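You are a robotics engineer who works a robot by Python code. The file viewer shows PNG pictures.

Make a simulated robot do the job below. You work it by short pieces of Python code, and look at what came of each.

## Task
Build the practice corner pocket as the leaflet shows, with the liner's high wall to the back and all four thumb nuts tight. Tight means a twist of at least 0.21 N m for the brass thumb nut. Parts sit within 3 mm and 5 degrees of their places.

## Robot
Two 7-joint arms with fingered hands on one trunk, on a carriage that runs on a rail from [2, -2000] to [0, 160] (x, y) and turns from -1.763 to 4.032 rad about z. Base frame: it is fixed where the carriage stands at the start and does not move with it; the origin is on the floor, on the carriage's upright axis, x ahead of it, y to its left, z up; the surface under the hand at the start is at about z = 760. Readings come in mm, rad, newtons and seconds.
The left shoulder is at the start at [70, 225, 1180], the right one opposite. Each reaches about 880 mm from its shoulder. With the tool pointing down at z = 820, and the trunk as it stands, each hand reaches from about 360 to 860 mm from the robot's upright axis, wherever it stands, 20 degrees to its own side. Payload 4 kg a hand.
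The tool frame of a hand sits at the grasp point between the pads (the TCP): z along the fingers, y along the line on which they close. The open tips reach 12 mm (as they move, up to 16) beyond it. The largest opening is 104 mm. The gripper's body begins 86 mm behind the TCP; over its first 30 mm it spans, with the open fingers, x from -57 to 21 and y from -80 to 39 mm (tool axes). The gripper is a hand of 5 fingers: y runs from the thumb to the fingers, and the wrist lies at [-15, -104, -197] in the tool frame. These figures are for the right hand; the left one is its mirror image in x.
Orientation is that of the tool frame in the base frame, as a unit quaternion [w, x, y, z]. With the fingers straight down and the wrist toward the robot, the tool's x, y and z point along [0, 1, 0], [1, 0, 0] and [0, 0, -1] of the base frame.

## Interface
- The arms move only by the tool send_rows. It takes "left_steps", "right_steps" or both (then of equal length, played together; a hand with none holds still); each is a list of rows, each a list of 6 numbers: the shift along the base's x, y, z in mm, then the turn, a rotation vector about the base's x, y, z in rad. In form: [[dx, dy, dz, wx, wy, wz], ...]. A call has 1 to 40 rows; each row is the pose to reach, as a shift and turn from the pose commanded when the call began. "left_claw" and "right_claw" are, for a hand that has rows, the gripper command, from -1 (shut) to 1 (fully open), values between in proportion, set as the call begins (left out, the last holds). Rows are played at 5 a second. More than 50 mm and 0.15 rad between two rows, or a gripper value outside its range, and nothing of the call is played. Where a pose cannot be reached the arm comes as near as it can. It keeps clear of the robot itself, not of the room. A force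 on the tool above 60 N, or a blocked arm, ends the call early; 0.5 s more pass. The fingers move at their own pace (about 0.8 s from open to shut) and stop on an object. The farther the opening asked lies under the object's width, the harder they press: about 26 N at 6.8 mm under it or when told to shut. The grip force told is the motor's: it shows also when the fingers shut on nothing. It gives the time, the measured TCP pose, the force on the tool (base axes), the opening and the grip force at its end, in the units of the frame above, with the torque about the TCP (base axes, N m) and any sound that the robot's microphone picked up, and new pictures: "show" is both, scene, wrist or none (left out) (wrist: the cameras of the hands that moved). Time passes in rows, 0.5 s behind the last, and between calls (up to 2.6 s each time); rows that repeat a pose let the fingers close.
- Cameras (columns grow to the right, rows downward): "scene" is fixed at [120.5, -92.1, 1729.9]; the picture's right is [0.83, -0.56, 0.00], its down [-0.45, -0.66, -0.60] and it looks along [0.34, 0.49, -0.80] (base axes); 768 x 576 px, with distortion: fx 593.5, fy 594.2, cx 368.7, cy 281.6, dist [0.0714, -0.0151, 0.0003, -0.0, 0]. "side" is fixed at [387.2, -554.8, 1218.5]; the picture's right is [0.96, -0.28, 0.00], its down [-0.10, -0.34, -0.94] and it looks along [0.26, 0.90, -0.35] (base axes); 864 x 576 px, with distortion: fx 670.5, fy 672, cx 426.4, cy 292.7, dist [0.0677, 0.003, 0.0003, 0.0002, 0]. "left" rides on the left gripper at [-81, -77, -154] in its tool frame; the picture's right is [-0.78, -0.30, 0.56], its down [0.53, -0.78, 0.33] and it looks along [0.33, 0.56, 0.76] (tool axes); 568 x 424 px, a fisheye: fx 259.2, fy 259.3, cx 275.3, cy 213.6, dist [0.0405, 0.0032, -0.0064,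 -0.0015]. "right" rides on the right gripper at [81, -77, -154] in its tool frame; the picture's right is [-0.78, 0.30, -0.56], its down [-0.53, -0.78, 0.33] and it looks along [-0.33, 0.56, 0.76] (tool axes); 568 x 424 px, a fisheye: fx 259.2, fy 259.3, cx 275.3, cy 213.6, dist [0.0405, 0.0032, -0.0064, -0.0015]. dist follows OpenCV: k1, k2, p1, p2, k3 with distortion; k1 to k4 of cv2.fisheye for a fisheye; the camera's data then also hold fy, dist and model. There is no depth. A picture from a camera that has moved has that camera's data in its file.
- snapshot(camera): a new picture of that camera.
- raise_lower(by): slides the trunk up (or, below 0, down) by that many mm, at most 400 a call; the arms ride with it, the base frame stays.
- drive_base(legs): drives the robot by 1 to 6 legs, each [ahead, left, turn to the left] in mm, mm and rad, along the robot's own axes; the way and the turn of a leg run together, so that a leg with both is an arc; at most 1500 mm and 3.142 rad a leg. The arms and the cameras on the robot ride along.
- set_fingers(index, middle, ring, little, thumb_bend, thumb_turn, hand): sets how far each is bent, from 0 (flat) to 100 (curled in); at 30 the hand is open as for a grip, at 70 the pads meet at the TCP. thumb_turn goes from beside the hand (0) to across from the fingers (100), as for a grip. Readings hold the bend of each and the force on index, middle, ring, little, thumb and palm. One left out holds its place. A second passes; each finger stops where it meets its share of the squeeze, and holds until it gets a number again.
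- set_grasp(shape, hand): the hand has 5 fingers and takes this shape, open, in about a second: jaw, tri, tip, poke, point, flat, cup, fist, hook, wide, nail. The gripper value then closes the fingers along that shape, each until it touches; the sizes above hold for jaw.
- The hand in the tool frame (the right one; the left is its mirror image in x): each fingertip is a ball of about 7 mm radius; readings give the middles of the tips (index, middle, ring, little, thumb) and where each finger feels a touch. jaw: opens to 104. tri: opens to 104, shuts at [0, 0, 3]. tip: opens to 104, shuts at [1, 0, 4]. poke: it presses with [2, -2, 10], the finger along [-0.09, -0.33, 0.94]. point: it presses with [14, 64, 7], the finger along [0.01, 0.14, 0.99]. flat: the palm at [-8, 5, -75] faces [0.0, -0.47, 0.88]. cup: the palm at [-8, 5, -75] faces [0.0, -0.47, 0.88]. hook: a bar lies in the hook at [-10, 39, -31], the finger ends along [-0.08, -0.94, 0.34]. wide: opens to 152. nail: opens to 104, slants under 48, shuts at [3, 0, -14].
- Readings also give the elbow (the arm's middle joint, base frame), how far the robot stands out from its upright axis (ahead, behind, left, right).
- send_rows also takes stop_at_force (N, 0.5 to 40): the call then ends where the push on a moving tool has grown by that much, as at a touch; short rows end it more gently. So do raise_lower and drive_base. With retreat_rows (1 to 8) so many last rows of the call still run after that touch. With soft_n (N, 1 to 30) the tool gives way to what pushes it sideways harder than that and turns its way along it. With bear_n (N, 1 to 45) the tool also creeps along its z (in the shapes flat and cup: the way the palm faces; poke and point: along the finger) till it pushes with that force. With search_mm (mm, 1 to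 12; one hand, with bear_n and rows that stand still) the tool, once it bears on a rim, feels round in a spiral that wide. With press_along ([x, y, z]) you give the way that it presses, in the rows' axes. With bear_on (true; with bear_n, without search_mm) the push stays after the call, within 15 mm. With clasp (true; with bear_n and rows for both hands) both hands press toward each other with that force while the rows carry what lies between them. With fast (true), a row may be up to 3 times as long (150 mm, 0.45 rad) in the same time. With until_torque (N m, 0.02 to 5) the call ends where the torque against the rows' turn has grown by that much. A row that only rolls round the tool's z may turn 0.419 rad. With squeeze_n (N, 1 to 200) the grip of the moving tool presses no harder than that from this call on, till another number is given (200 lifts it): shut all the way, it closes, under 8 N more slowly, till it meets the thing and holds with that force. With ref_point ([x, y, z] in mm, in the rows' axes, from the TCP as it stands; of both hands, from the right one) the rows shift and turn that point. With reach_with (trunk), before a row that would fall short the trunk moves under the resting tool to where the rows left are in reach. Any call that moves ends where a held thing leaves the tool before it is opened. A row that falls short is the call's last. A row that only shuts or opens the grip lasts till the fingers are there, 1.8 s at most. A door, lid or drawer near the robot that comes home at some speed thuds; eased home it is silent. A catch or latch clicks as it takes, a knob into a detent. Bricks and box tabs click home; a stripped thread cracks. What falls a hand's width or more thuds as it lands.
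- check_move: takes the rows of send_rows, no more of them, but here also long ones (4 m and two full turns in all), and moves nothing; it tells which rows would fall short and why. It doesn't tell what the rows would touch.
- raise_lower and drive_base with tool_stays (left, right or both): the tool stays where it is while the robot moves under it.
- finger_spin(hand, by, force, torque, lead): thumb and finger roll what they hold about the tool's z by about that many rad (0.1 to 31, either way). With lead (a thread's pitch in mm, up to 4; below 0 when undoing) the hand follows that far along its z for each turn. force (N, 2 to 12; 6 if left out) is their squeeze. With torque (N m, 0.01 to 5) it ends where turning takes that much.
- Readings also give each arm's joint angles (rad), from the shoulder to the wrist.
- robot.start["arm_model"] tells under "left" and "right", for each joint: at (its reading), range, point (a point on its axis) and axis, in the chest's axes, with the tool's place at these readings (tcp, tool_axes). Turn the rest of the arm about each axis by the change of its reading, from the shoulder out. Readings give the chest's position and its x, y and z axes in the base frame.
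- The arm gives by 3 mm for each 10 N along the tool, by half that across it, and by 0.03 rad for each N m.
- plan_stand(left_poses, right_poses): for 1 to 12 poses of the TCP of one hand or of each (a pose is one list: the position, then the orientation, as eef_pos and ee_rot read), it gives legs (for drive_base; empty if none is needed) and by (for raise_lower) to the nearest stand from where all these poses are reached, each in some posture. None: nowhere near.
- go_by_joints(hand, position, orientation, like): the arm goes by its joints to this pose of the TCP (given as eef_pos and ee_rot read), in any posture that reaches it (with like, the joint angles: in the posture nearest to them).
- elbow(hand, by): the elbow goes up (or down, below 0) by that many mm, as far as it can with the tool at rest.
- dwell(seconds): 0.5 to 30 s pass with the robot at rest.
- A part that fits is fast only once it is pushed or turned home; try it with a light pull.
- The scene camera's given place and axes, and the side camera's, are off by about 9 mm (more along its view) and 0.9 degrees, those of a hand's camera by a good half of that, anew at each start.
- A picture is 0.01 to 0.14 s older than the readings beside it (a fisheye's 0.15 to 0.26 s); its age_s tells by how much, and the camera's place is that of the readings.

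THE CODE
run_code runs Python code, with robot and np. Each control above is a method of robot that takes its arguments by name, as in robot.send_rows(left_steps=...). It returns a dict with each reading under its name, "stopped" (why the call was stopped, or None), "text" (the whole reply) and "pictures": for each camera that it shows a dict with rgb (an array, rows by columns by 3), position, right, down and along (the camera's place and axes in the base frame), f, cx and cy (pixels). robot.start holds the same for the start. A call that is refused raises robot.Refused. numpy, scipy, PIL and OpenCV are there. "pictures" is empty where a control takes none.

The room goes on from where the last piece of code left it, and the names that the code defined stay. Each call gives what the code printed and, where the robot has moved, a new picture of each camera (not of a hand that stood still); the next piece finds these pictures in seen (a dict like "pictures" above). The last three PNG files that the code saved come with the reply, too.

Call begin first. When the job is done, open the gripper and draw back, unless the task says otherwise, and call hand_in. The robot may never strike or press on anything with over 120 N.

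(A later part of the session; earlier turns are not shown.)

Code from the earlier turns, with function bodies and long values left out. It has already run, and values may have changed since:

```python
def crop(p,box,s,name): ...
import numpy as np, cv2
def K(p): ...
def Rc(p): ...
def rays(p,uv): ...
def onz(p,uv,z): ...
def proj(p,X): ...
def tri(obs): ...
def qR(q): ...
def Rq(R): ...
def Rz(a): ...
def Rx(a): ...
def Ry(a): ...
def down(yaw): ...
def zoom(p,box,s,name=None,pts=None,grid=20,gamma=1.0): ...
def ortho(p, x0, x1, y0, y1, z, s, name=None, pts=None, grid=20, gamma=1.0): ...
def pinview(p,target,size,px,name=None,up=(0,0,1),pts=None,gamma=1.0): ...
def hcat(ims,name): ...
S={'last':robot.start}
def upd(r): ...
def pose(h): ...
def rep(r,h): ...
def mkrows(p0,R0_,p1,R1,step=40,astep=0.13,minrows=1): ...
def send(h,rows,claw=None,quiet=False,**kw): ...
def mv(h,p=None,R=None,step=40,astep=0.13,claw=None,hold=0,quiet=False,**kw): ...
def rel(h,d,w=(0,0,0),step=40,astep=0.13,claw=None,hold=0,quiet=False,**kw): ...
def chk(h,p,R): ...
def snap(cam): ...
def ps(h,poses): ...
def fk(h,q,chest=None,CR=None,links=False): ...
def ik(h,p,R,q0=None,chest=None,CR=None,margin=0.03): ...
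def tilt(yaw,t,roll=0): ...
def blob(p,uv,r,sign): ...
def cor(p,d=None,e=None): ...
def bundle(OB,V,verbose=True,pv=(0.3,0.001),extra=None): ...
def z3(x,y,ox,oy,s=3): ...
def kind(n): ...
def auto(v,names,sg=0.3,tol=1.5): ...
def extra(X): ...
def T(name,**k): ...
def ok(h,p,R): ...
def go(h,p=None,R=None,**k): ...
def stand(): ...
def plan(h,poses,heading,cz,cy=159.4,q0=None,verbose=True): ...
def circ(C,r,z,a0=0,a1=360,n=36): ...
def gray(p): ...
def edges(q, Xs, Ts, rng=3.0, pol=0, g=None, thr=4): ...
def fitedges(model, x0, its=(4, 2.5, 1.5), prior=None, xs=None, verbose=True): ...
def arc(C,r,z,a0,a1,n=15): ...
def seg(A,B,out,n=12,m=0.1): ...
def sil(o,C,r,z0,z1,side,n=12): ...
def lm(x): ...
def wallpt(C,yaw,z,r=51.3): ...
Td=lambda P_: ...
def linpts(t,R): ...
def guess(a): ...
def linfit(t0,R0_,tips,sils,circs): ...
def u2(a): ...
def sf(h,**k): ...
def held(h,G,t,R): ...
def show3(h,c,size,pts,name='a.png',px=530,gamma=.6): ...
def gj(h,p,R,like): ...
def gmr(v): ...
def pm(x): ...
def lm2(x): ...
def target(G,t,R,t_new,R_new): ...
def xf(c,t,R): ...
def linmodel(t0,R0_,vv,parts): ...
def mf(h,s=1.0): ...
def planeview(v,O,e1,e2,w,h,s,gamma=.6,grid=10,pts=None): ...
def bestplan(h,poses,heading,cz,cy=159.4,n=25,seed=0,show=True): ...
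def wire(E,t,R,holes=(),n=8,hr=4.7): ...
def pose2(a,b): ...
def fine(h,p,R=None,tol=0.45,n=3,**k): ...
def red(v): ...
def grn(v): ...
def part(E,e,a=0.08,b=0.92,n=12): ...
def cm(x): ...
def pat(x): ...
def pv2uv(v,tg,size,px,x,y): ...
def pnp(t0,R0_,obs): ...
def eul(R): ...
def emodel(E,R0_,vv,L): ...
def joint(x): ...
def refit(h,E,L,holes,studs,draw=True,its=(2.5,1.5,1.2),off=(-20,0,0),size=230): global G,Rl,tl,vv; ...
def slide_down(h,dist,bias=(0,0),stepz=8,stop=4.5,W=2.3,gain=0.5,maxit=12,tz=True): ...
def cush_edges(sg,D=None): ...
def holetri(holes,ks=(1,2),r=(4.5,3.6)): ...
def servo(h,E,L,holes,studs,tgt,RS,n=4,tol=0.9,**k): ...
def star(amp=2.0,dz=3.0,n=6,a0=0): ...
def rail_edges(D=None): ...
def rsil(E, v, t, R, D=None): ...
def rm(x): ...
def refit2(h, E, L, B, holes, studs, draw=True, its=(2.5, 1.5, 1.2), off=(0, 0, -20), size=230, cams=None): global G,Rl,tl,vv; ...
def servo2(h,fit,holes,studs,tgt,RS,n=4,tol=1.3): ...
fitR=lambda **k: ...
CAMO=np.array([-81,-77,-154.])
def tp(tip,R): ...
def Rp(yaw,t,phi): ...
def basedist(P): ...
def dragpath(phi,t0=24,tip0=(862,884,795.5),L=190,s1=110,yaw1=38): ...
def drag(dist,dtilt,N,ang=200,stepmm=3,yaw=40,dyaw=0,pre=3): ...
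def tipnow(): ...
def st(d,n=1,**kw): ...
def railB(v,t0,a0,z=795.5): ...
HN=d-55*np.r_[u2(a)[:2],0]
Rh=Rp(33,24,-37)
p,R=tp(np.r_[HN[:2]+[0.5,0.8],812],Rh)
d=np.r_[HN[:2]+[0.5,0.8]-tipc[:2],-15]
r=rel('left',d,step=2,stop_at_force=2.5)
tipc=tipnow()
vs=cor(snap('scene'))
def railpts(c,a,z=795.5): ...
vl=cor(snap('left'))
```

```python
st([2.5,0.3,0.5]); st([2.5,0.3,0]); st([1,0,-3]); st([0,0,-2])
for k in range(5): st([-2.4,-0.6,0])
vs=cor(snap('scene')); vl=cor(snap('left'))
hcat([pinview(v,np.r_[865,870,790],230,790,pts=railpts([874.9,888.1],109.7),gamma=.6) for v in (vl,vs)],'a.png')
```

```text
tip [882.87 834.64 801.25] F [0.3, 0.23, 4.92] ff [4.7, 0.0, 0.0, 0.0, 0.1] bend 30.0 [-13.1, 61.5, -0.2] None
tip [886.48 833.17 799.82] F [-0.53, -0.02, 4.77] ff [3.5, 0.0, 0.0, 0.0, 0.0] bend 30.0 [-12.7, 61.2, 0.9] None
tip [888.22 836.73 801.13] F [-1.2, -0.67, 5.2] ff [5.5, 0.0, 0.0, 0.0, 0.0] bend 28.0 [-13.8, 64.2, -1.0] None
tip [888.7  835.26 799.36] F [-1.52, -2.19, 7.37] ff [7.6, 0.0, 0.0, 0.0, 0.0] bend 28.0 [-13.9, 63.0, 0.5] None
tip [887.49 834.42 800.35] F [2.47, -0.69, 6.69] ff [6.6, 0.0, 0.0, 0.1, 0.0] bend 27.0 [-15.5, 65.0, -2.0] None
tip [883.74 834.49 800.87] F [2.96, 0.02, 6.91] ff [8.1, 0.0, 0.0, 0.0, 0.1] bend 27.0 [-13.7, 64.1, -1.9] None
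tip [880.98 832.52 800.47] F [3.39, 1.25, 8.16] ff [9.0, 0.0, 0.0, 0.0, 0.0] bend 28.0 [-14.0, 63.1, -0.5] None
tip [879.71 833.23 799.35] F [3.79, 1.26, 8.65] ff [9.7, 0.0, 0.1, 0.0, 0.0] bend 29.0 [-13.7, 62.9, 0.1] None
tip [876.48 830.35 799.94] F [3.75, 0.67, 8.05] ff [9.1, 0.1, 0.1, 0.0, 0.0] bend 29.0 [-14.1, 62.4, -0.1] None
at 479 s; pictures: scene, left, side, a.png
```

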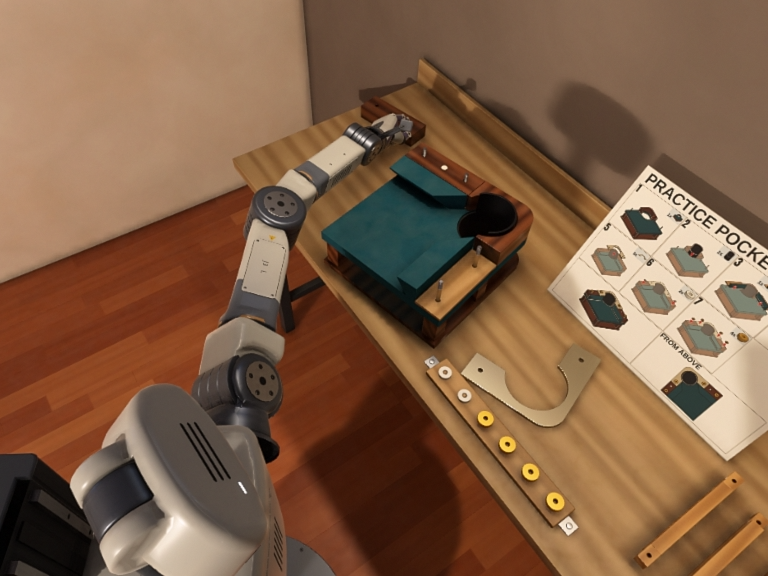

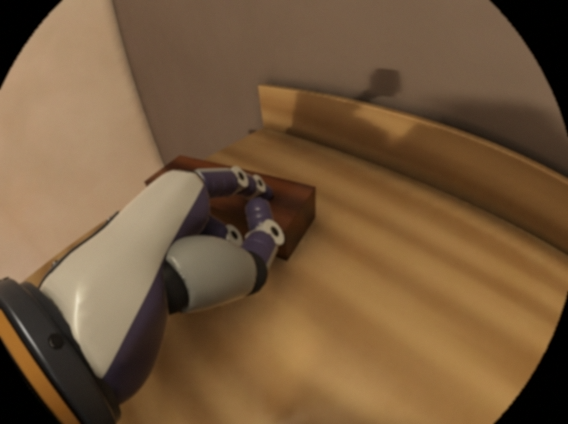

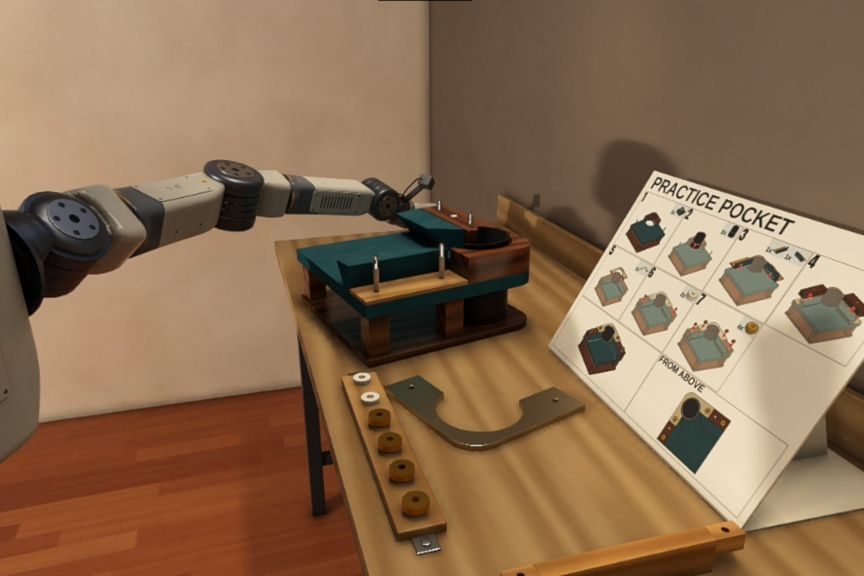

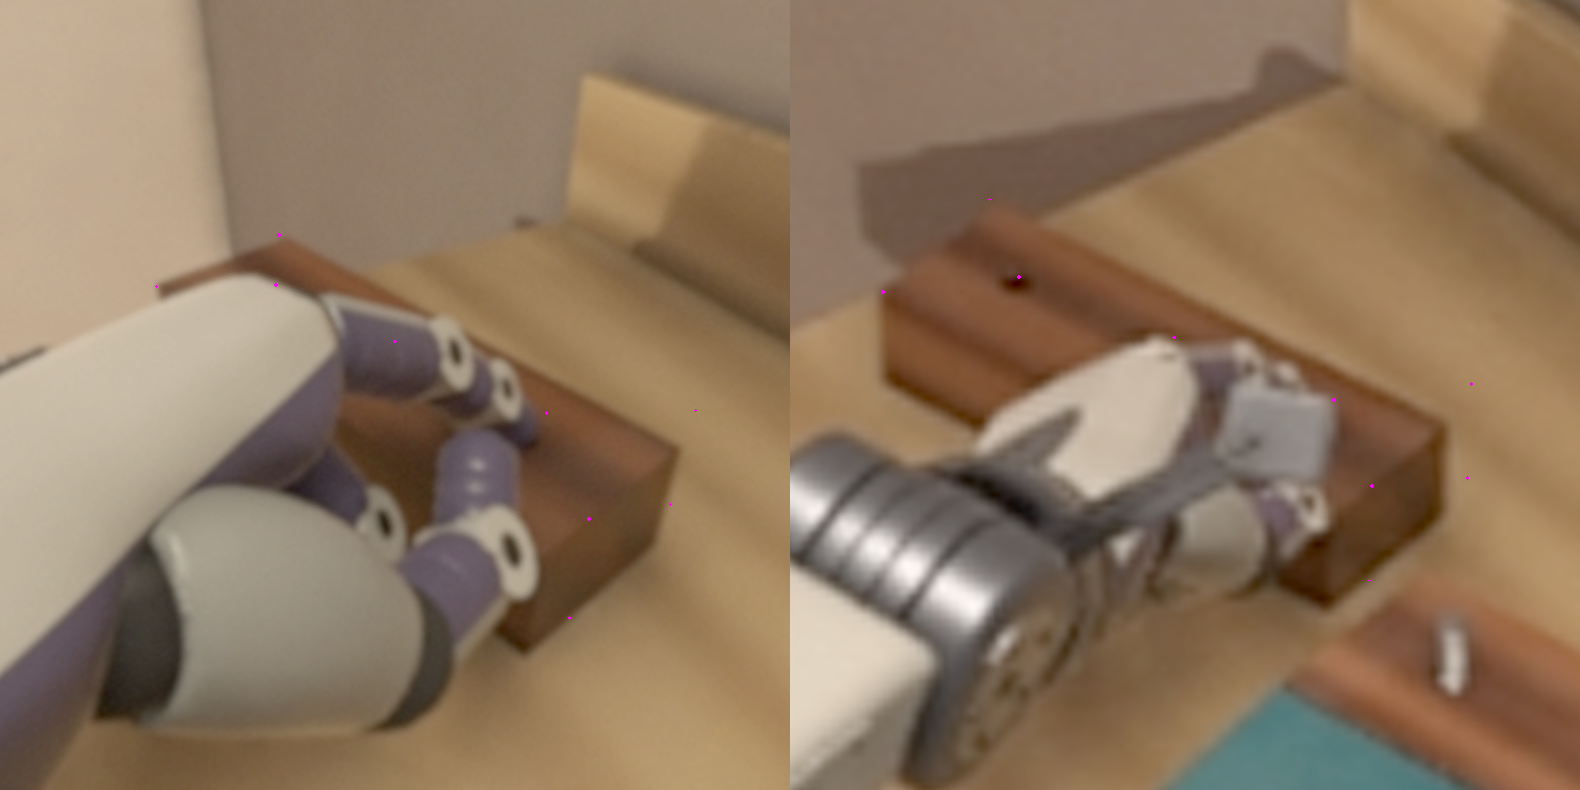

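```python
r=drag(30,4,8,ang=200,stepmm=2,pre=1,yaw=33)
vs=cor(snap('scene')); vl=cor(snap('left'))
hcat([pinview(v,np.r_[850,870,790],230,790,pts=railpts([874.9,888.1],109.7),gamma=.6) for v in (vl,vs)],'a.png')
```

```text
t=482.5 left p=[808.6 777.  782.2] yaw,ry,rx=[ 59.62  -9.99 -31.51] F=[3.  0.7 8.9] T=[ 0.42 -0.3  -0.1 ] w=0.0 g=0.0 ff=[8.2, 0.1, 0.0, 0.0, 0.0, 0.1] stop=None
   > left joints allow a turn about the tool's z of: [0.0, -0.698]
tip [848.73 823.6  799.62] cam [745.15 691.38 939.83] [[-11.2, 64.3, 4.7], None, None, None, None] [-12.9, 62.6, 0.1]
at 483 s; pictures: scene, left, side, a.png
```

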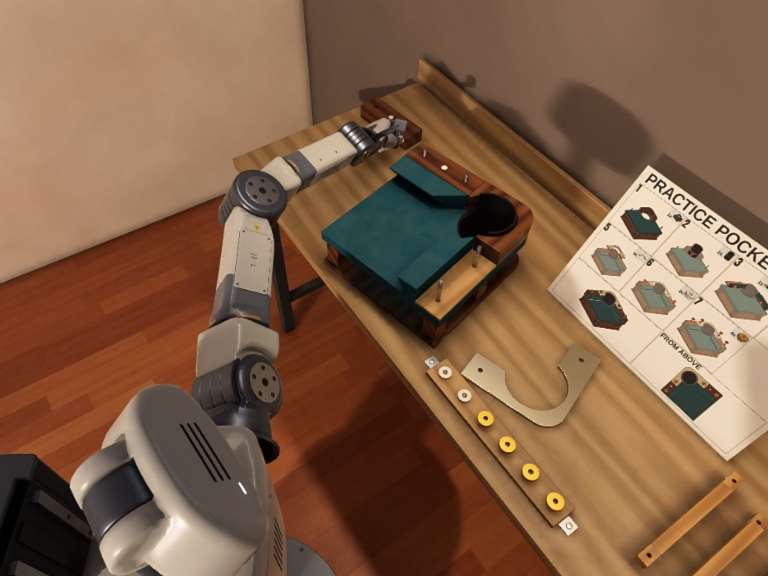

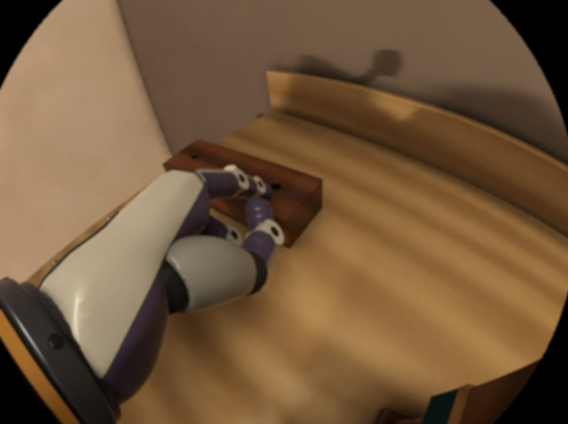

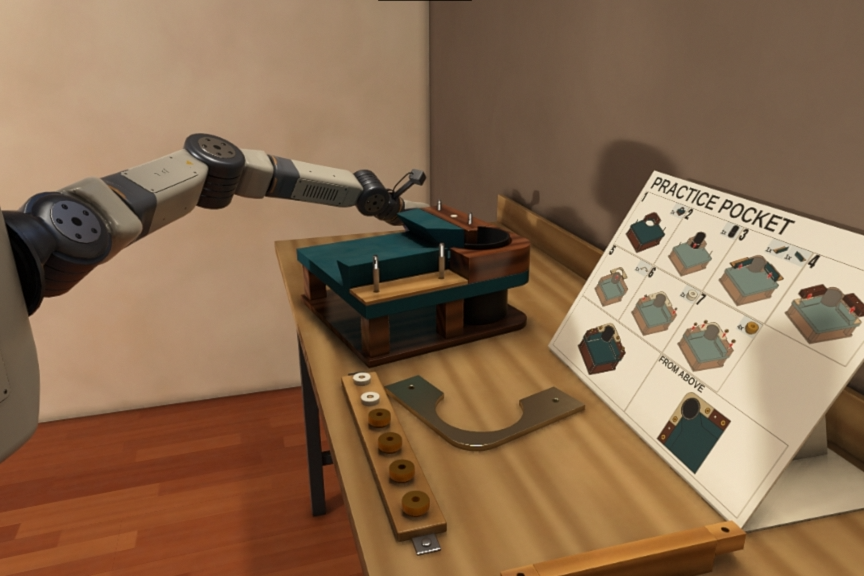

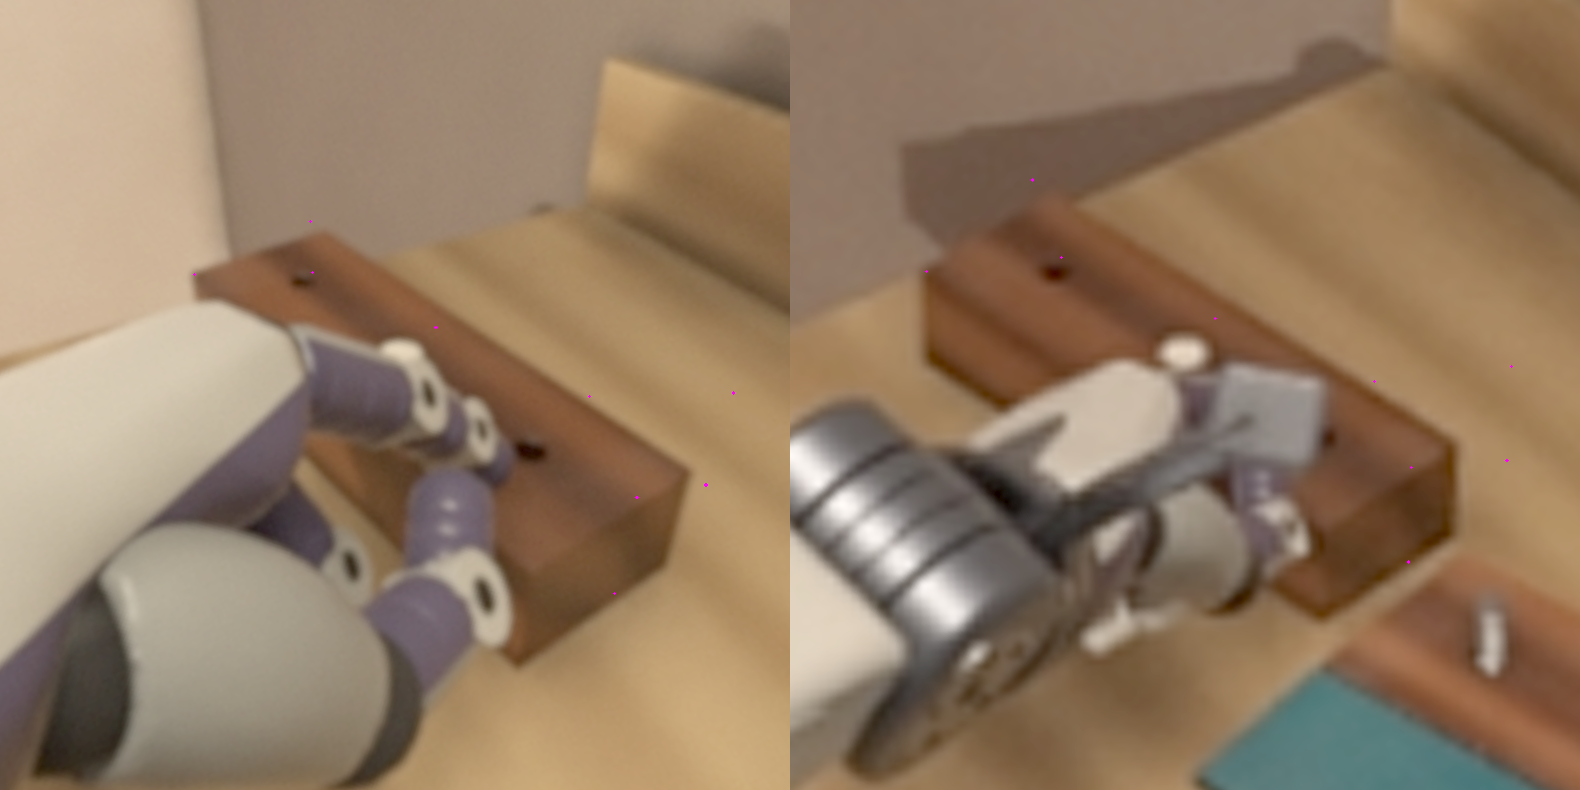

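```python
r=rel('left',[-25,-10,45],step=10,hold=3)
vs=cor(snap('scene')); vl=cor(snap('left'))
d,a,L=railB(vs,[857,881],95); print(d,a,L); cB,aB=d,a
hcat([pinview(v,np.r_[850,870,790],230,790,pts=railpts(cB,aB),gamma=.6) for v in (vl,vs)],'a.png')
for s in (-84.7,-70,-50,-30,0):
    q=cB+s*np.r_[u2(aB)[:2],0]+(28+9)*np.r_[u2(aB-90)[:2],0]; print(s,q,np.hypot(q[0],q[1]-159.4))
```

```text
t=484.4 left p=[781.5 766.3 820.8] yaw,ry,rx=[ 59.78  -8.71 -31.09] F=[ 0.1  0.1 -0.2] T=[ 0.01  0.01 -0.02] w=96.1 g=0.1 ff=[0.1, 0.1, 0.0, 0.0, 0.0, 0.1] stop=None
   > left joints allow a turn about the tool's z of: [0.175, -0.873]
[857.45 881.52 795.5 ] 99.11967445305991 49.04386870191186
-84.7 [907.41 803.75 795.5 ] 1112.9157838053895
-70 [905.08 818.27 795.5 ] 1119.4970867008635
-50 [901.91 838.01 795.5 ] 1128.697078436572
-30 [898.74 857.76 795.5 ] 1138.1741793815152
0 [893.99 887.38 795.5 ] 1152.8944072290767
at 484 s; pictures: scene, left, side, a.png
```

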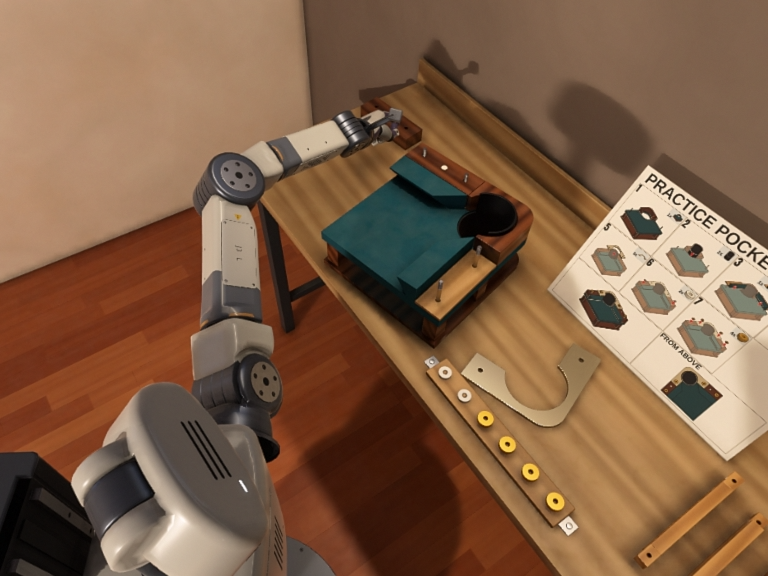

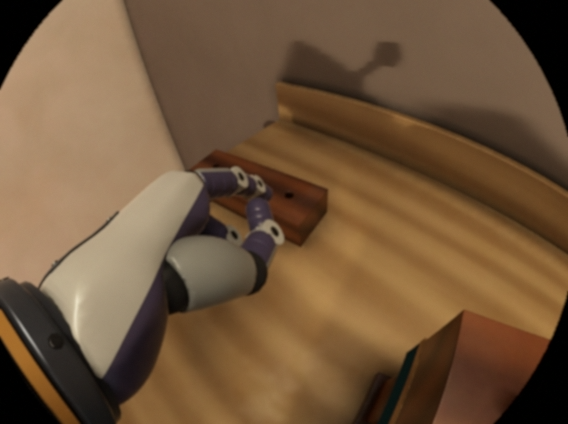

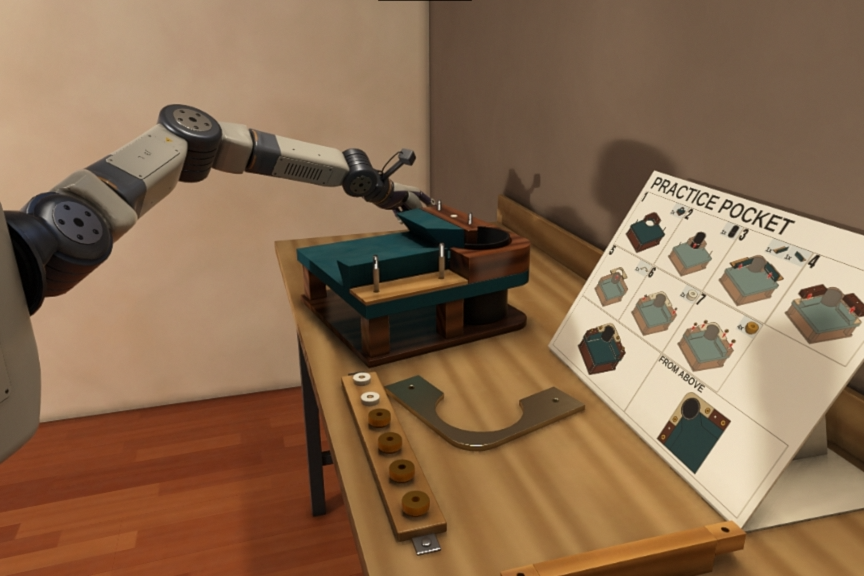

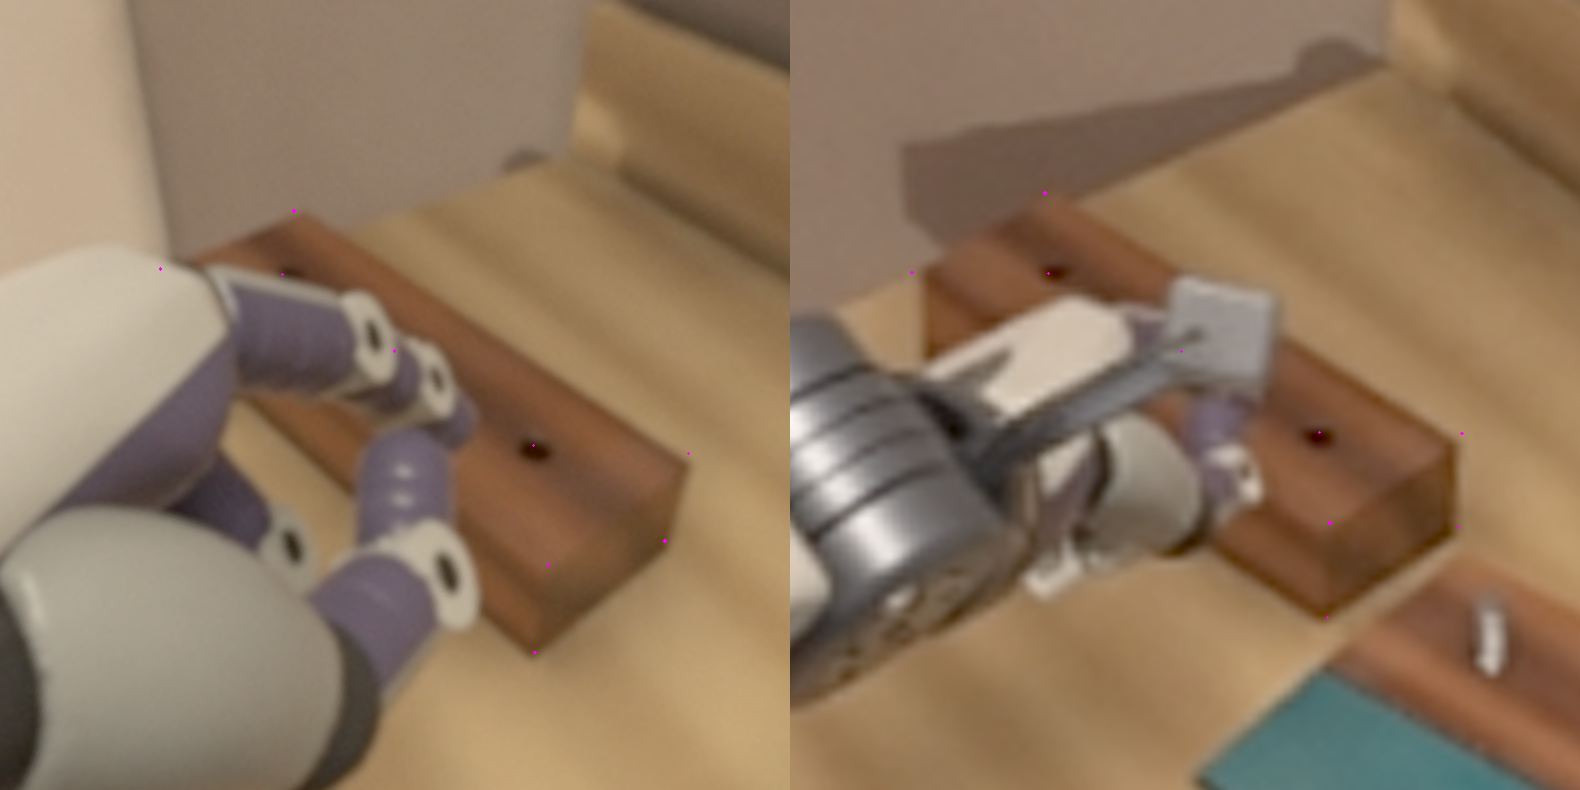

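```python
def railB2(v,c,a,z=795.5):
    u=np.r_[u2(a)[:2],0]; c=np.array([c[0],c[1],z])
    h=[onz(v,blob(v,proj(v,(c+s*55*u)[None])[0],3,-1),z) for s in(-1,1)]; e=h[1]-h[0]
    return (h[0]+h[1])/2,np.degrees(np.arctan2(e[1],e[0])),np.linalg.norm(e)
cB,aB,L=railB2(vs,cB,97); print(cB,aB,L); HN=cB-55*np.r_[u2(aB)[:2],0]
def evalpose(tip,R,q0=None):
    p,R=tp(tip,R); ch,hd=stand(); o=plan('left',[(p,R)],hd,ch[2],q0=np.array(S['last']['left_joint angles']),verbose=False)[0]
    L=fk('left',o[0],ch,Rz(np.degrees(hd)),True)[2]; fa=np.linspace(L[3],L[5],12)
    body=[p+R@np.array(x) for x in ([-30,-40,-120],[-30,-80,-160],[-25,0,-90],[-25,-25,-50],[-25,-104,-197])]
    print('err %.1f'%o[1],'q4 %.2f'%o[0][3],'fore %.0f'%basedist(fa).min(),'cam',(p+R@CAMO).round(),'%.0f'%basedist([p+R@CAMO])[0],'body %.0f'%basedist(body).min(),'littlek',(p+R@[46,20,-35]).round(),'midk',(p+R@[10,35,-20]).round())
    return o[1]
for t in (12,15,18): evalpose(np.r_[HN[:2],799],Rp(34,t,-22))
```

```text
[856.93 877.62 795.5 ] 97.99319471637274 105.57180210389697
err 0.0 q4 0.45 fore 94 cam [777. 687. 948.] 53 body 74 littlek [784. 831. 810.] midk [824. 818. 808.]
err 0.0 q4 0.56 fore 92 cam [771. 683. 940.] 45 body 68 littlek [784. 831. 807.] midk [823. 818. 806.]
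err 0.0 q4 0.65 fore 87 cam [765. 679. 932.] 36 body 62 littlek [783. 831. 804.] midk [823. 818. 804.]
at 484 s; pictures: none, as the robot has not moved
```

```python
def findhole(H,z=795.5,cams=('scene','left')):
    out=[]
    for c in cams:
        v=cor(snap(c)); uv=proj(v,np.array([[H[0],H[1],z]]))[0]; rr=3 if c=='scene' else 6
        uv=blob(v,blob(v,uv,rr+1,-1),rr,-1); out.append(onz(v,uv,z))
    print('hole',out); return out
hs=findhole([864.3,825.5]); HN=hs[0]
def seat(H,R,ang,over=1.0,zc=813):
    tgt=H[:2]-over*np.array(u2(ang)[:2])
    p,R=tp(np.r_[tgt,zc],R); r=go('left',p,R,step=10,astep=.05,hold=2,stop_at_force=4,quiet=True); assert not r['stopped'],r['stopped']
    d=np.r_[tgt-tipnow()[:2],-(zc-797)]
    r=rel('left',d,step=2.5,stop_at_force=3,quiet=True); print('seated',tipnow(),r['stopped'] is not None,r['left_finger forces'])
seat(HN,Rp(34,13,-22),195)
r=drag(45,3,10,ang=195,stepmm=4,pre=4,yaw=34)
vs=cor(snap('scene')); vl=cor(snap('left'))
hcat([pinview(v,np.r_[830,860,790],230,790,pts=railpts(cB,aB),gamma=.6) for v in (vl,vs)],'a.png')
```

```text
hole [array([864.25, 825.41, 795.5 ]), array([864.84, 825.15, 795.5 ])]
seated [865.37 828.31 801.64] True [1.6, 0.0, 0.0, 0.0, 0.0, 0.1]
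t=493.1 left p=[774.9 777.6 789.1] yaw,ry,rx=[ 50.18  -7.23 -17.13] F=[ 4.5  1.7 12.3] T=[ 0.52 -0.61 -0.08] w=0.0 g=0.0 ff=[12.8, 0.0, 0.0, 0.0, 0.0, 0.1] stop=None
   > left joints allow a turn about the tool's z of: [0.175, -0.698]
tip [825.44 817.52 801.63] cam [736.83 681.87 949.08] [[-10.9, 67.0, 3.8], None, None, None, None] [-14.0, 64.1, -0.4]
at 493 s; pictures: scene, left, side, a.png
```

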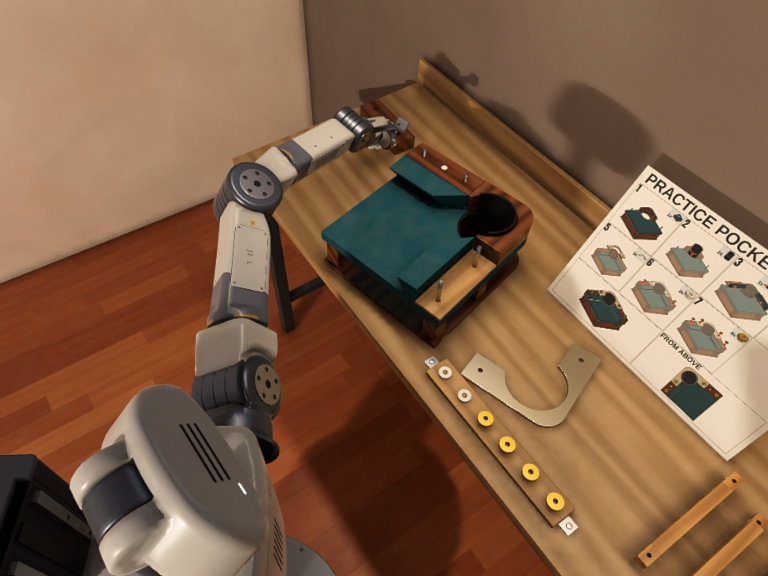

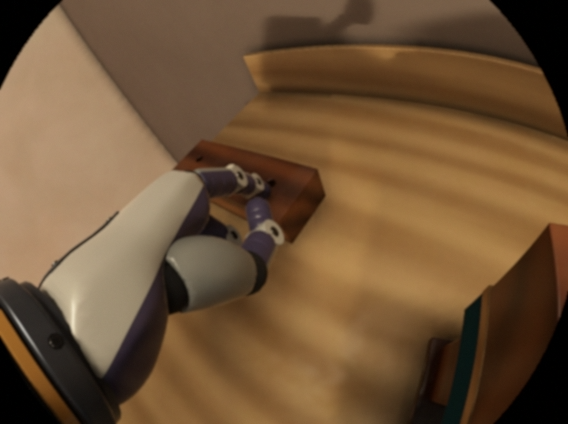

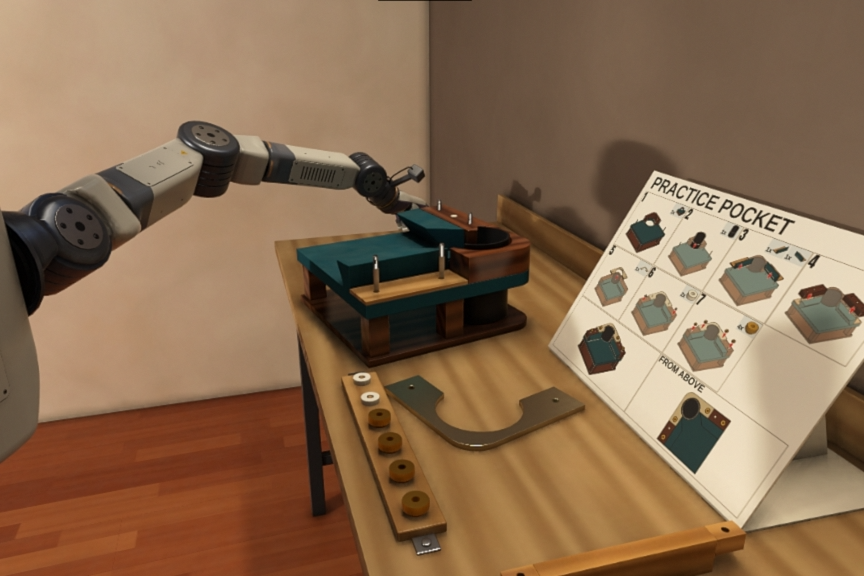

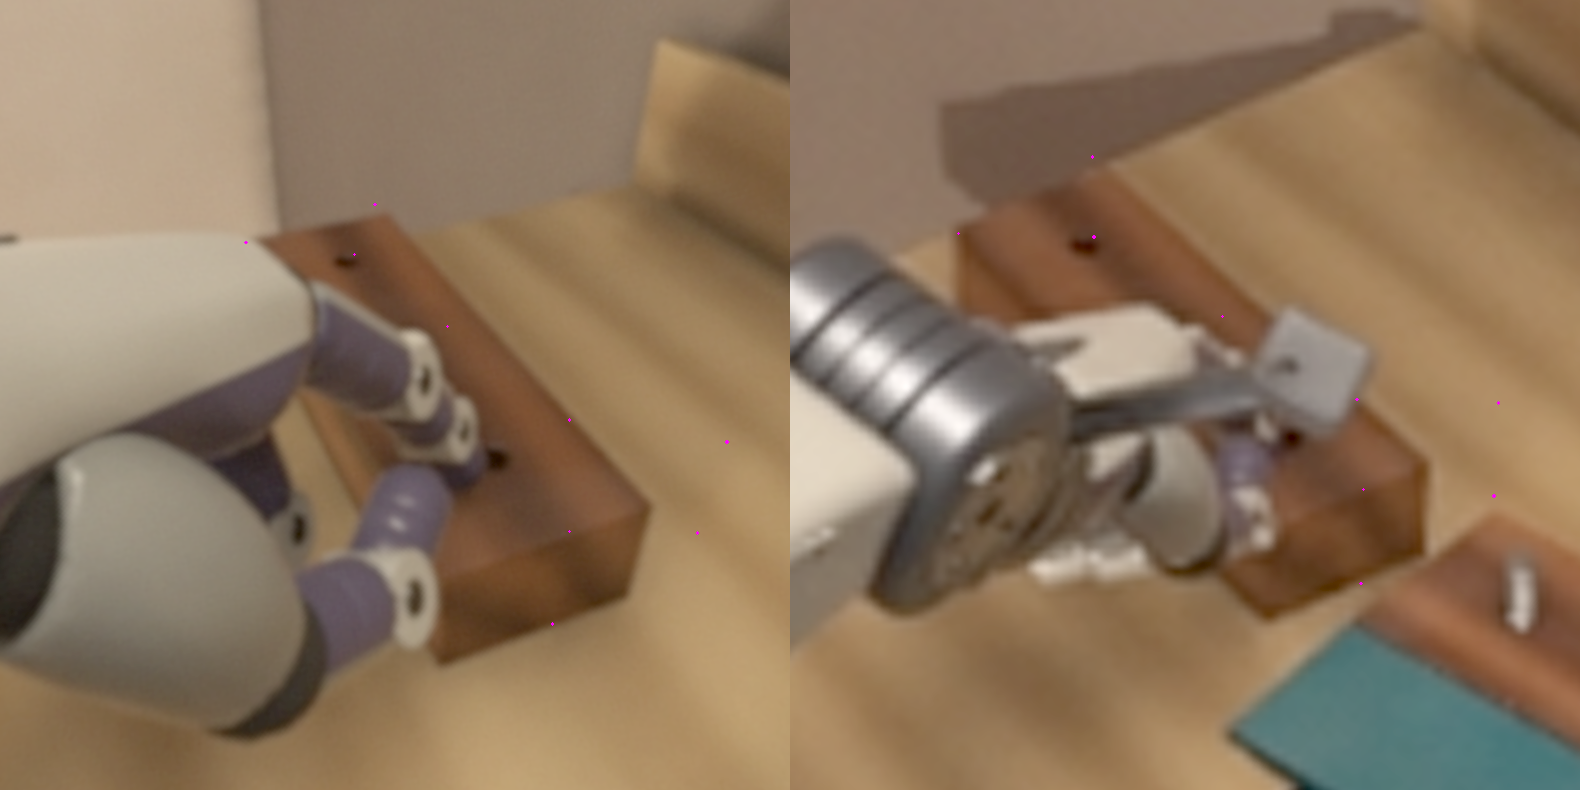

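```python
r=rel('left',[-30,-5,45],step=10,hold=3,quiet=True)
hs=findhole([833,819]); HN=hs[0]
vs=cor(snap('scene')); HF=onz(vs,blob(vs,blob(vs,proj(vs,np.array([[845,929,795.5]]))[0],4,-1),3,-1),795.5); print(HF,np.linalg.norm(HF-HN),np.degrees(np.arctan2(*(HF-HN)[1::-1])))
Rh=Rp(32,8,-15); evalpose(np.r_[HN[:2],799],Rh)
seat(HN,Rh,200,over=0.5)
r=drag(40,2,11,ang=200,stepmm=5,pre=4,yaw=32)
r=rel('left',[-30,-5,45],step=10,hold=3,quiet=True)
vs=cor(snap('scene')); vl=cor(snap('left'))
hcat([pinview(v,np.r_[820,860,790],230,790,pts=[HN,HF],gamma=.6) for v in (vl,vs)],'a.png')
```

```text
hole [array([837.82, 820.05, 795.5 ]), array([837.74, 818.52, 795.5 ])]
[843.61 926.17 795.5 ] 106.2801378821598 86.88204212209321
err 0.0 q4 0.59 fore 119 cam [750. 687. 950.] 58 body 86 littlek [760. 836. 819.] midk [798. 819. 812.]
seated [838.45 820.23 801.93] False [2.5, 0.0, 0.0, 0.0, 0.0, 0.0]
t=502.5 left p=[745.3 776.2 791.1] yaw,ry,rx=[ 43.46  -5.76 -11.04] F=[ 4.1  2.9 14.1] T=[ 0.56 -0.8  -0.01] w=0.0 g=0.1 ff=[15.1, 0.0, 0.0, 0.0, 0.0, 0.1] stop=None
   > left joints allow a turn about the tool's z of: [0.698, -0.524]
tip [800.68 810.26 801.06] cam [711.95 675.7  949.19] [[-10.2, 68.2, 3.6], None, None, None, None] [-13.8, 64.3, -0.9]
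at 505 s; pictures: scene, left, side, a.png
```

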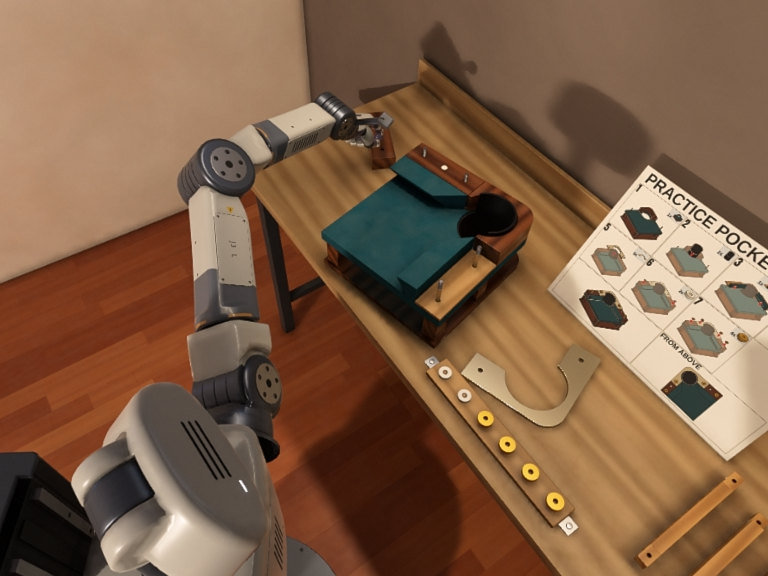

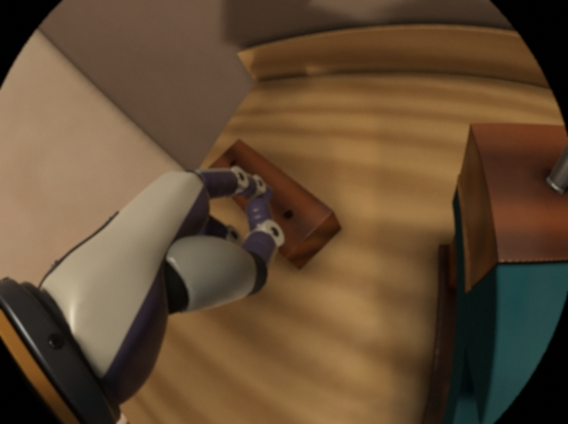

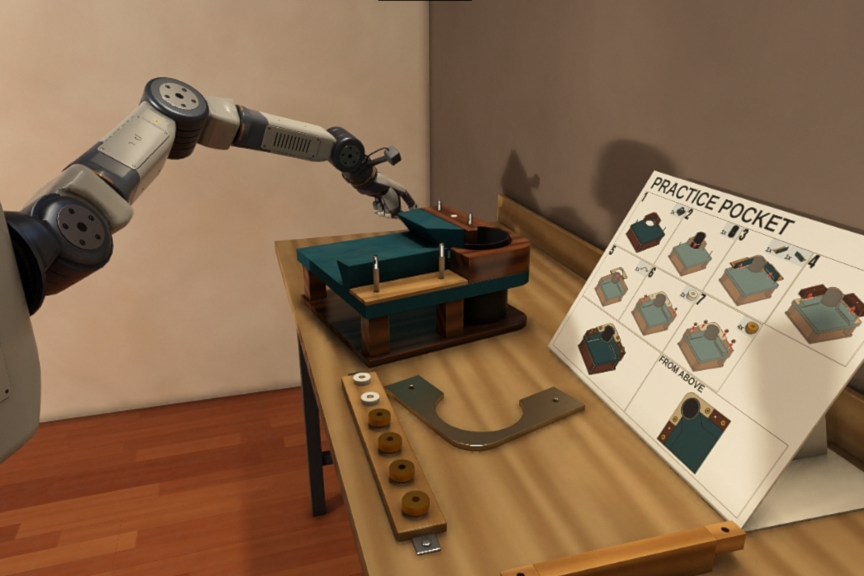

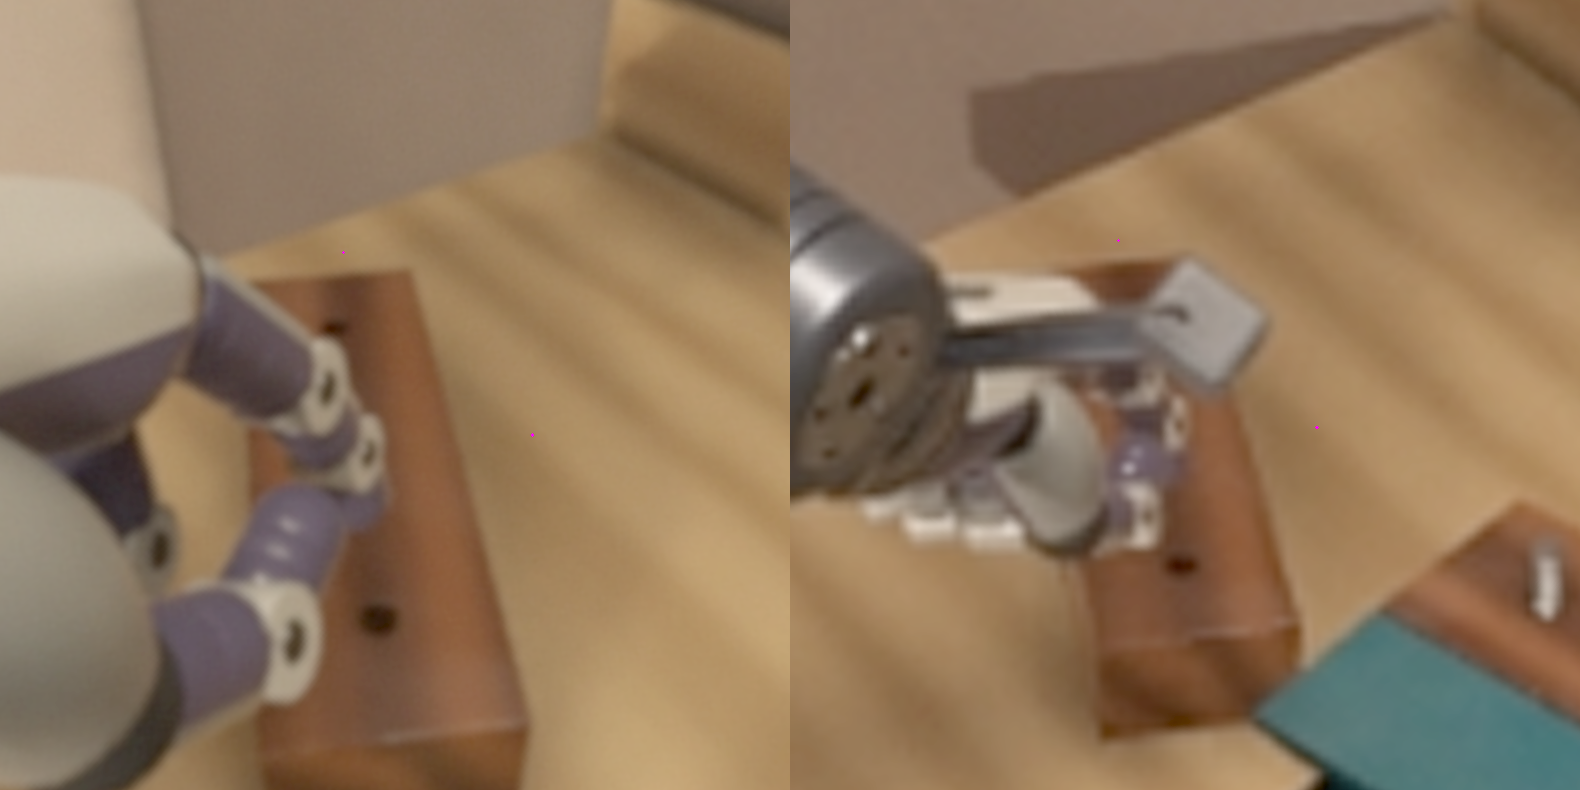

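```python
import inspect
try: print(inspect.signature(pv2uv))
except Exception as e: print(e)
hs=findhole(onz(vs,np.array([381.,153.]),795.5))
uvn=np.array([288,214.]); uvf=np.array([232,163.])
HN=onz(vl,blob(vl,uvn,6,-1),795.5); HF=onz(vl,blob(vl,uvf,4,-1),795.5); print(HN,HF,np.linalg.norm(HF-HN),np.degrees(np.arctan2(*(HF-HN)[1::-1])))
aB=np.degrees(np.arctan2(*(HF-HN)[1::-1])); cB=HN+55*np.r_[u2(aB)[:2],0]
hcat([pinview(v,np.r_[800,850,790],260,790,pts=railpts(cB,aB),gamma=.6) for v in (vl,vs)],'a.png')
for s in (-30,0,30,50,70):
    q=cB+s*np.r_[u2(aB)[:2],0]+(28+10)*np.r_[u2(aB-90)[:2],0]; print(s,q,np.hypot(q[0],q[1]-159.4))
```

```text
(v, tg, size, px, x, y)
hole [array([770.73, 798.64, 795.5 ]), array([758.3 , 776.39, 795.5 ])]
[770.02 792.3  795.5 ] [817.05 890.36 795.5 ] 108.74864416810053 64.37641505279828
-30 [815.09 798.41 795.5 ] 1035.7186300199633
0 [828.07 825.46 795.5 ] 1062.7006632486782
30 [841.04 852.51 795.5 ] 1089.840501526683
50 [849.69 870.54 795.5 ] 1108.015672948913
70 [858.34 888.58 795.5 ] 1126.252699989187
at 505 s; pictures: a.png
```

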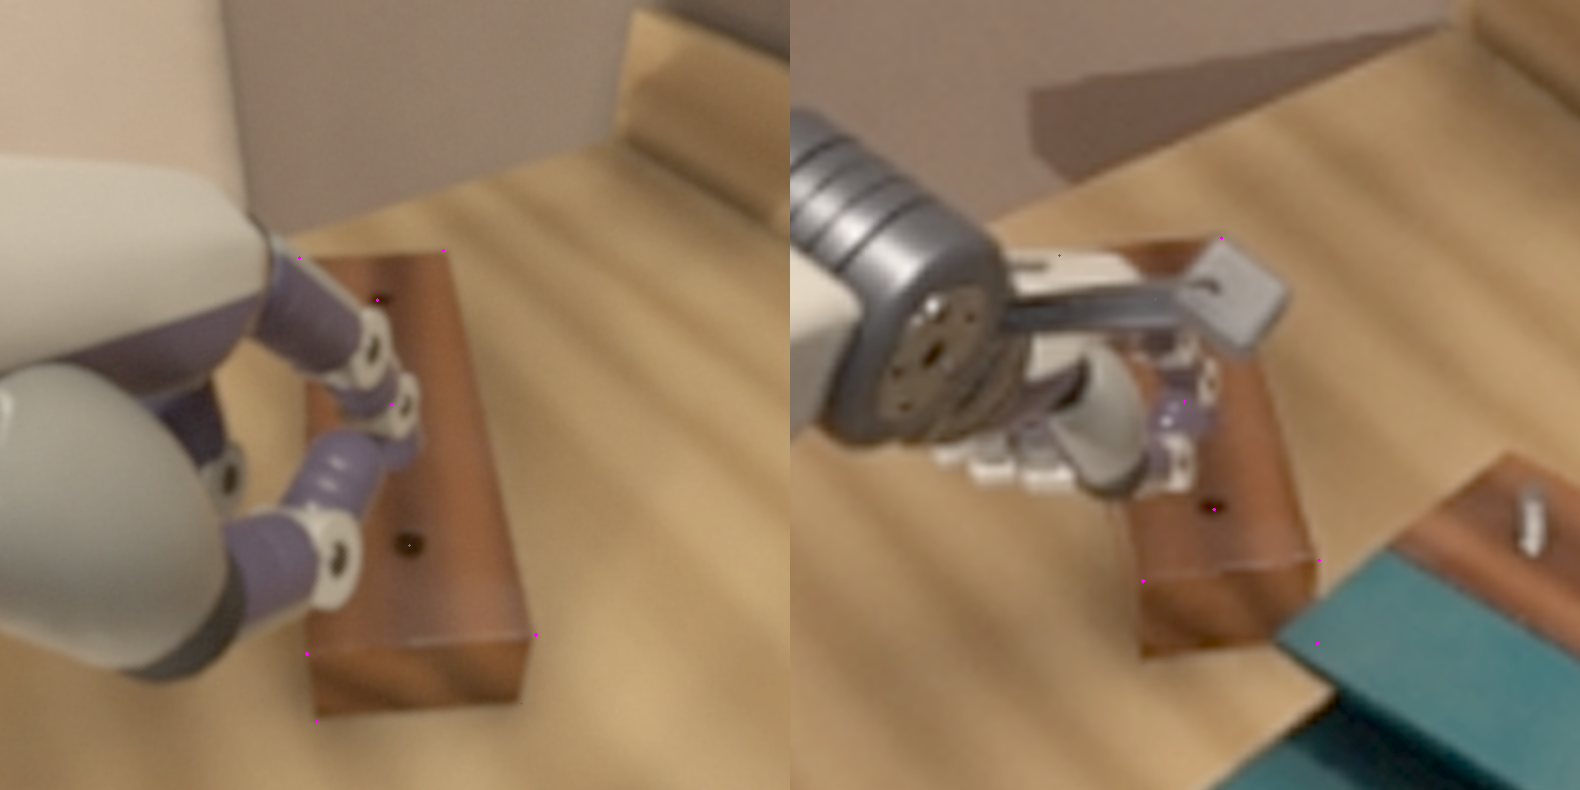

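```python
Rh=Rp(40,14,-8); HF=np.array([817.6,890.8,795.5]); evalpose(np.r_[HF[:2],799],Rh)
seat(HF,Rh,197,over=0.5)
tipc=tipnow(); vv=show3('left',HF+[0,0,4],100,[tipc,HF],name='b.png')
r=drag(60,8,11,ang=197,stepmm=4,pre=4,yaw=40)
r=rel('left',[0,0,14],step=5,hold=1,quiet=True); r=rel('left',[-30,-15,35],step=15,hold=3,quiet=True)
vs=cor(snap('scene')); vl=cor(snap('left'))
hcat([pinview(v,np.r_[770,840,790],260,790,pts=[HN,HF],gamma=.6) for v in (vl,vs)],'a.png')
```

```text
err 0.0 q4 0.42 fore 120 cam [734. 732. 925.] 82 body 121 littlek [738. 899. 817.] midk [777. 886. 810.]
seated [818.62 893.07 799.86] False [3.1, 0.1, 0.0, 0.0, 0.0, 0.1]
t=515.6 left p=[708.8 841.7 790.8] yaw,ry,rx=[46.32 -7.39 -6.7 ] F=[ 4.8  2.8 14. ] T=[ 0.47 -0.71 -0.01] w=96.0 g=0.0 ff=[15.9, 0.0, 0.1, 0.1, 0.0, 0.0] stop=None
   > left joints allow a turn about the tool's z of: [0.524, -0.698]
tip [757.52 873.83 797.69] cam [686.83 728.22 941.95] [[-12.2, 57.5, 6.2], None, None, None, None] [-12.9, 57.3, 2.0]
at 519 s; pictures: scene, left, side, b.png, a.png
```

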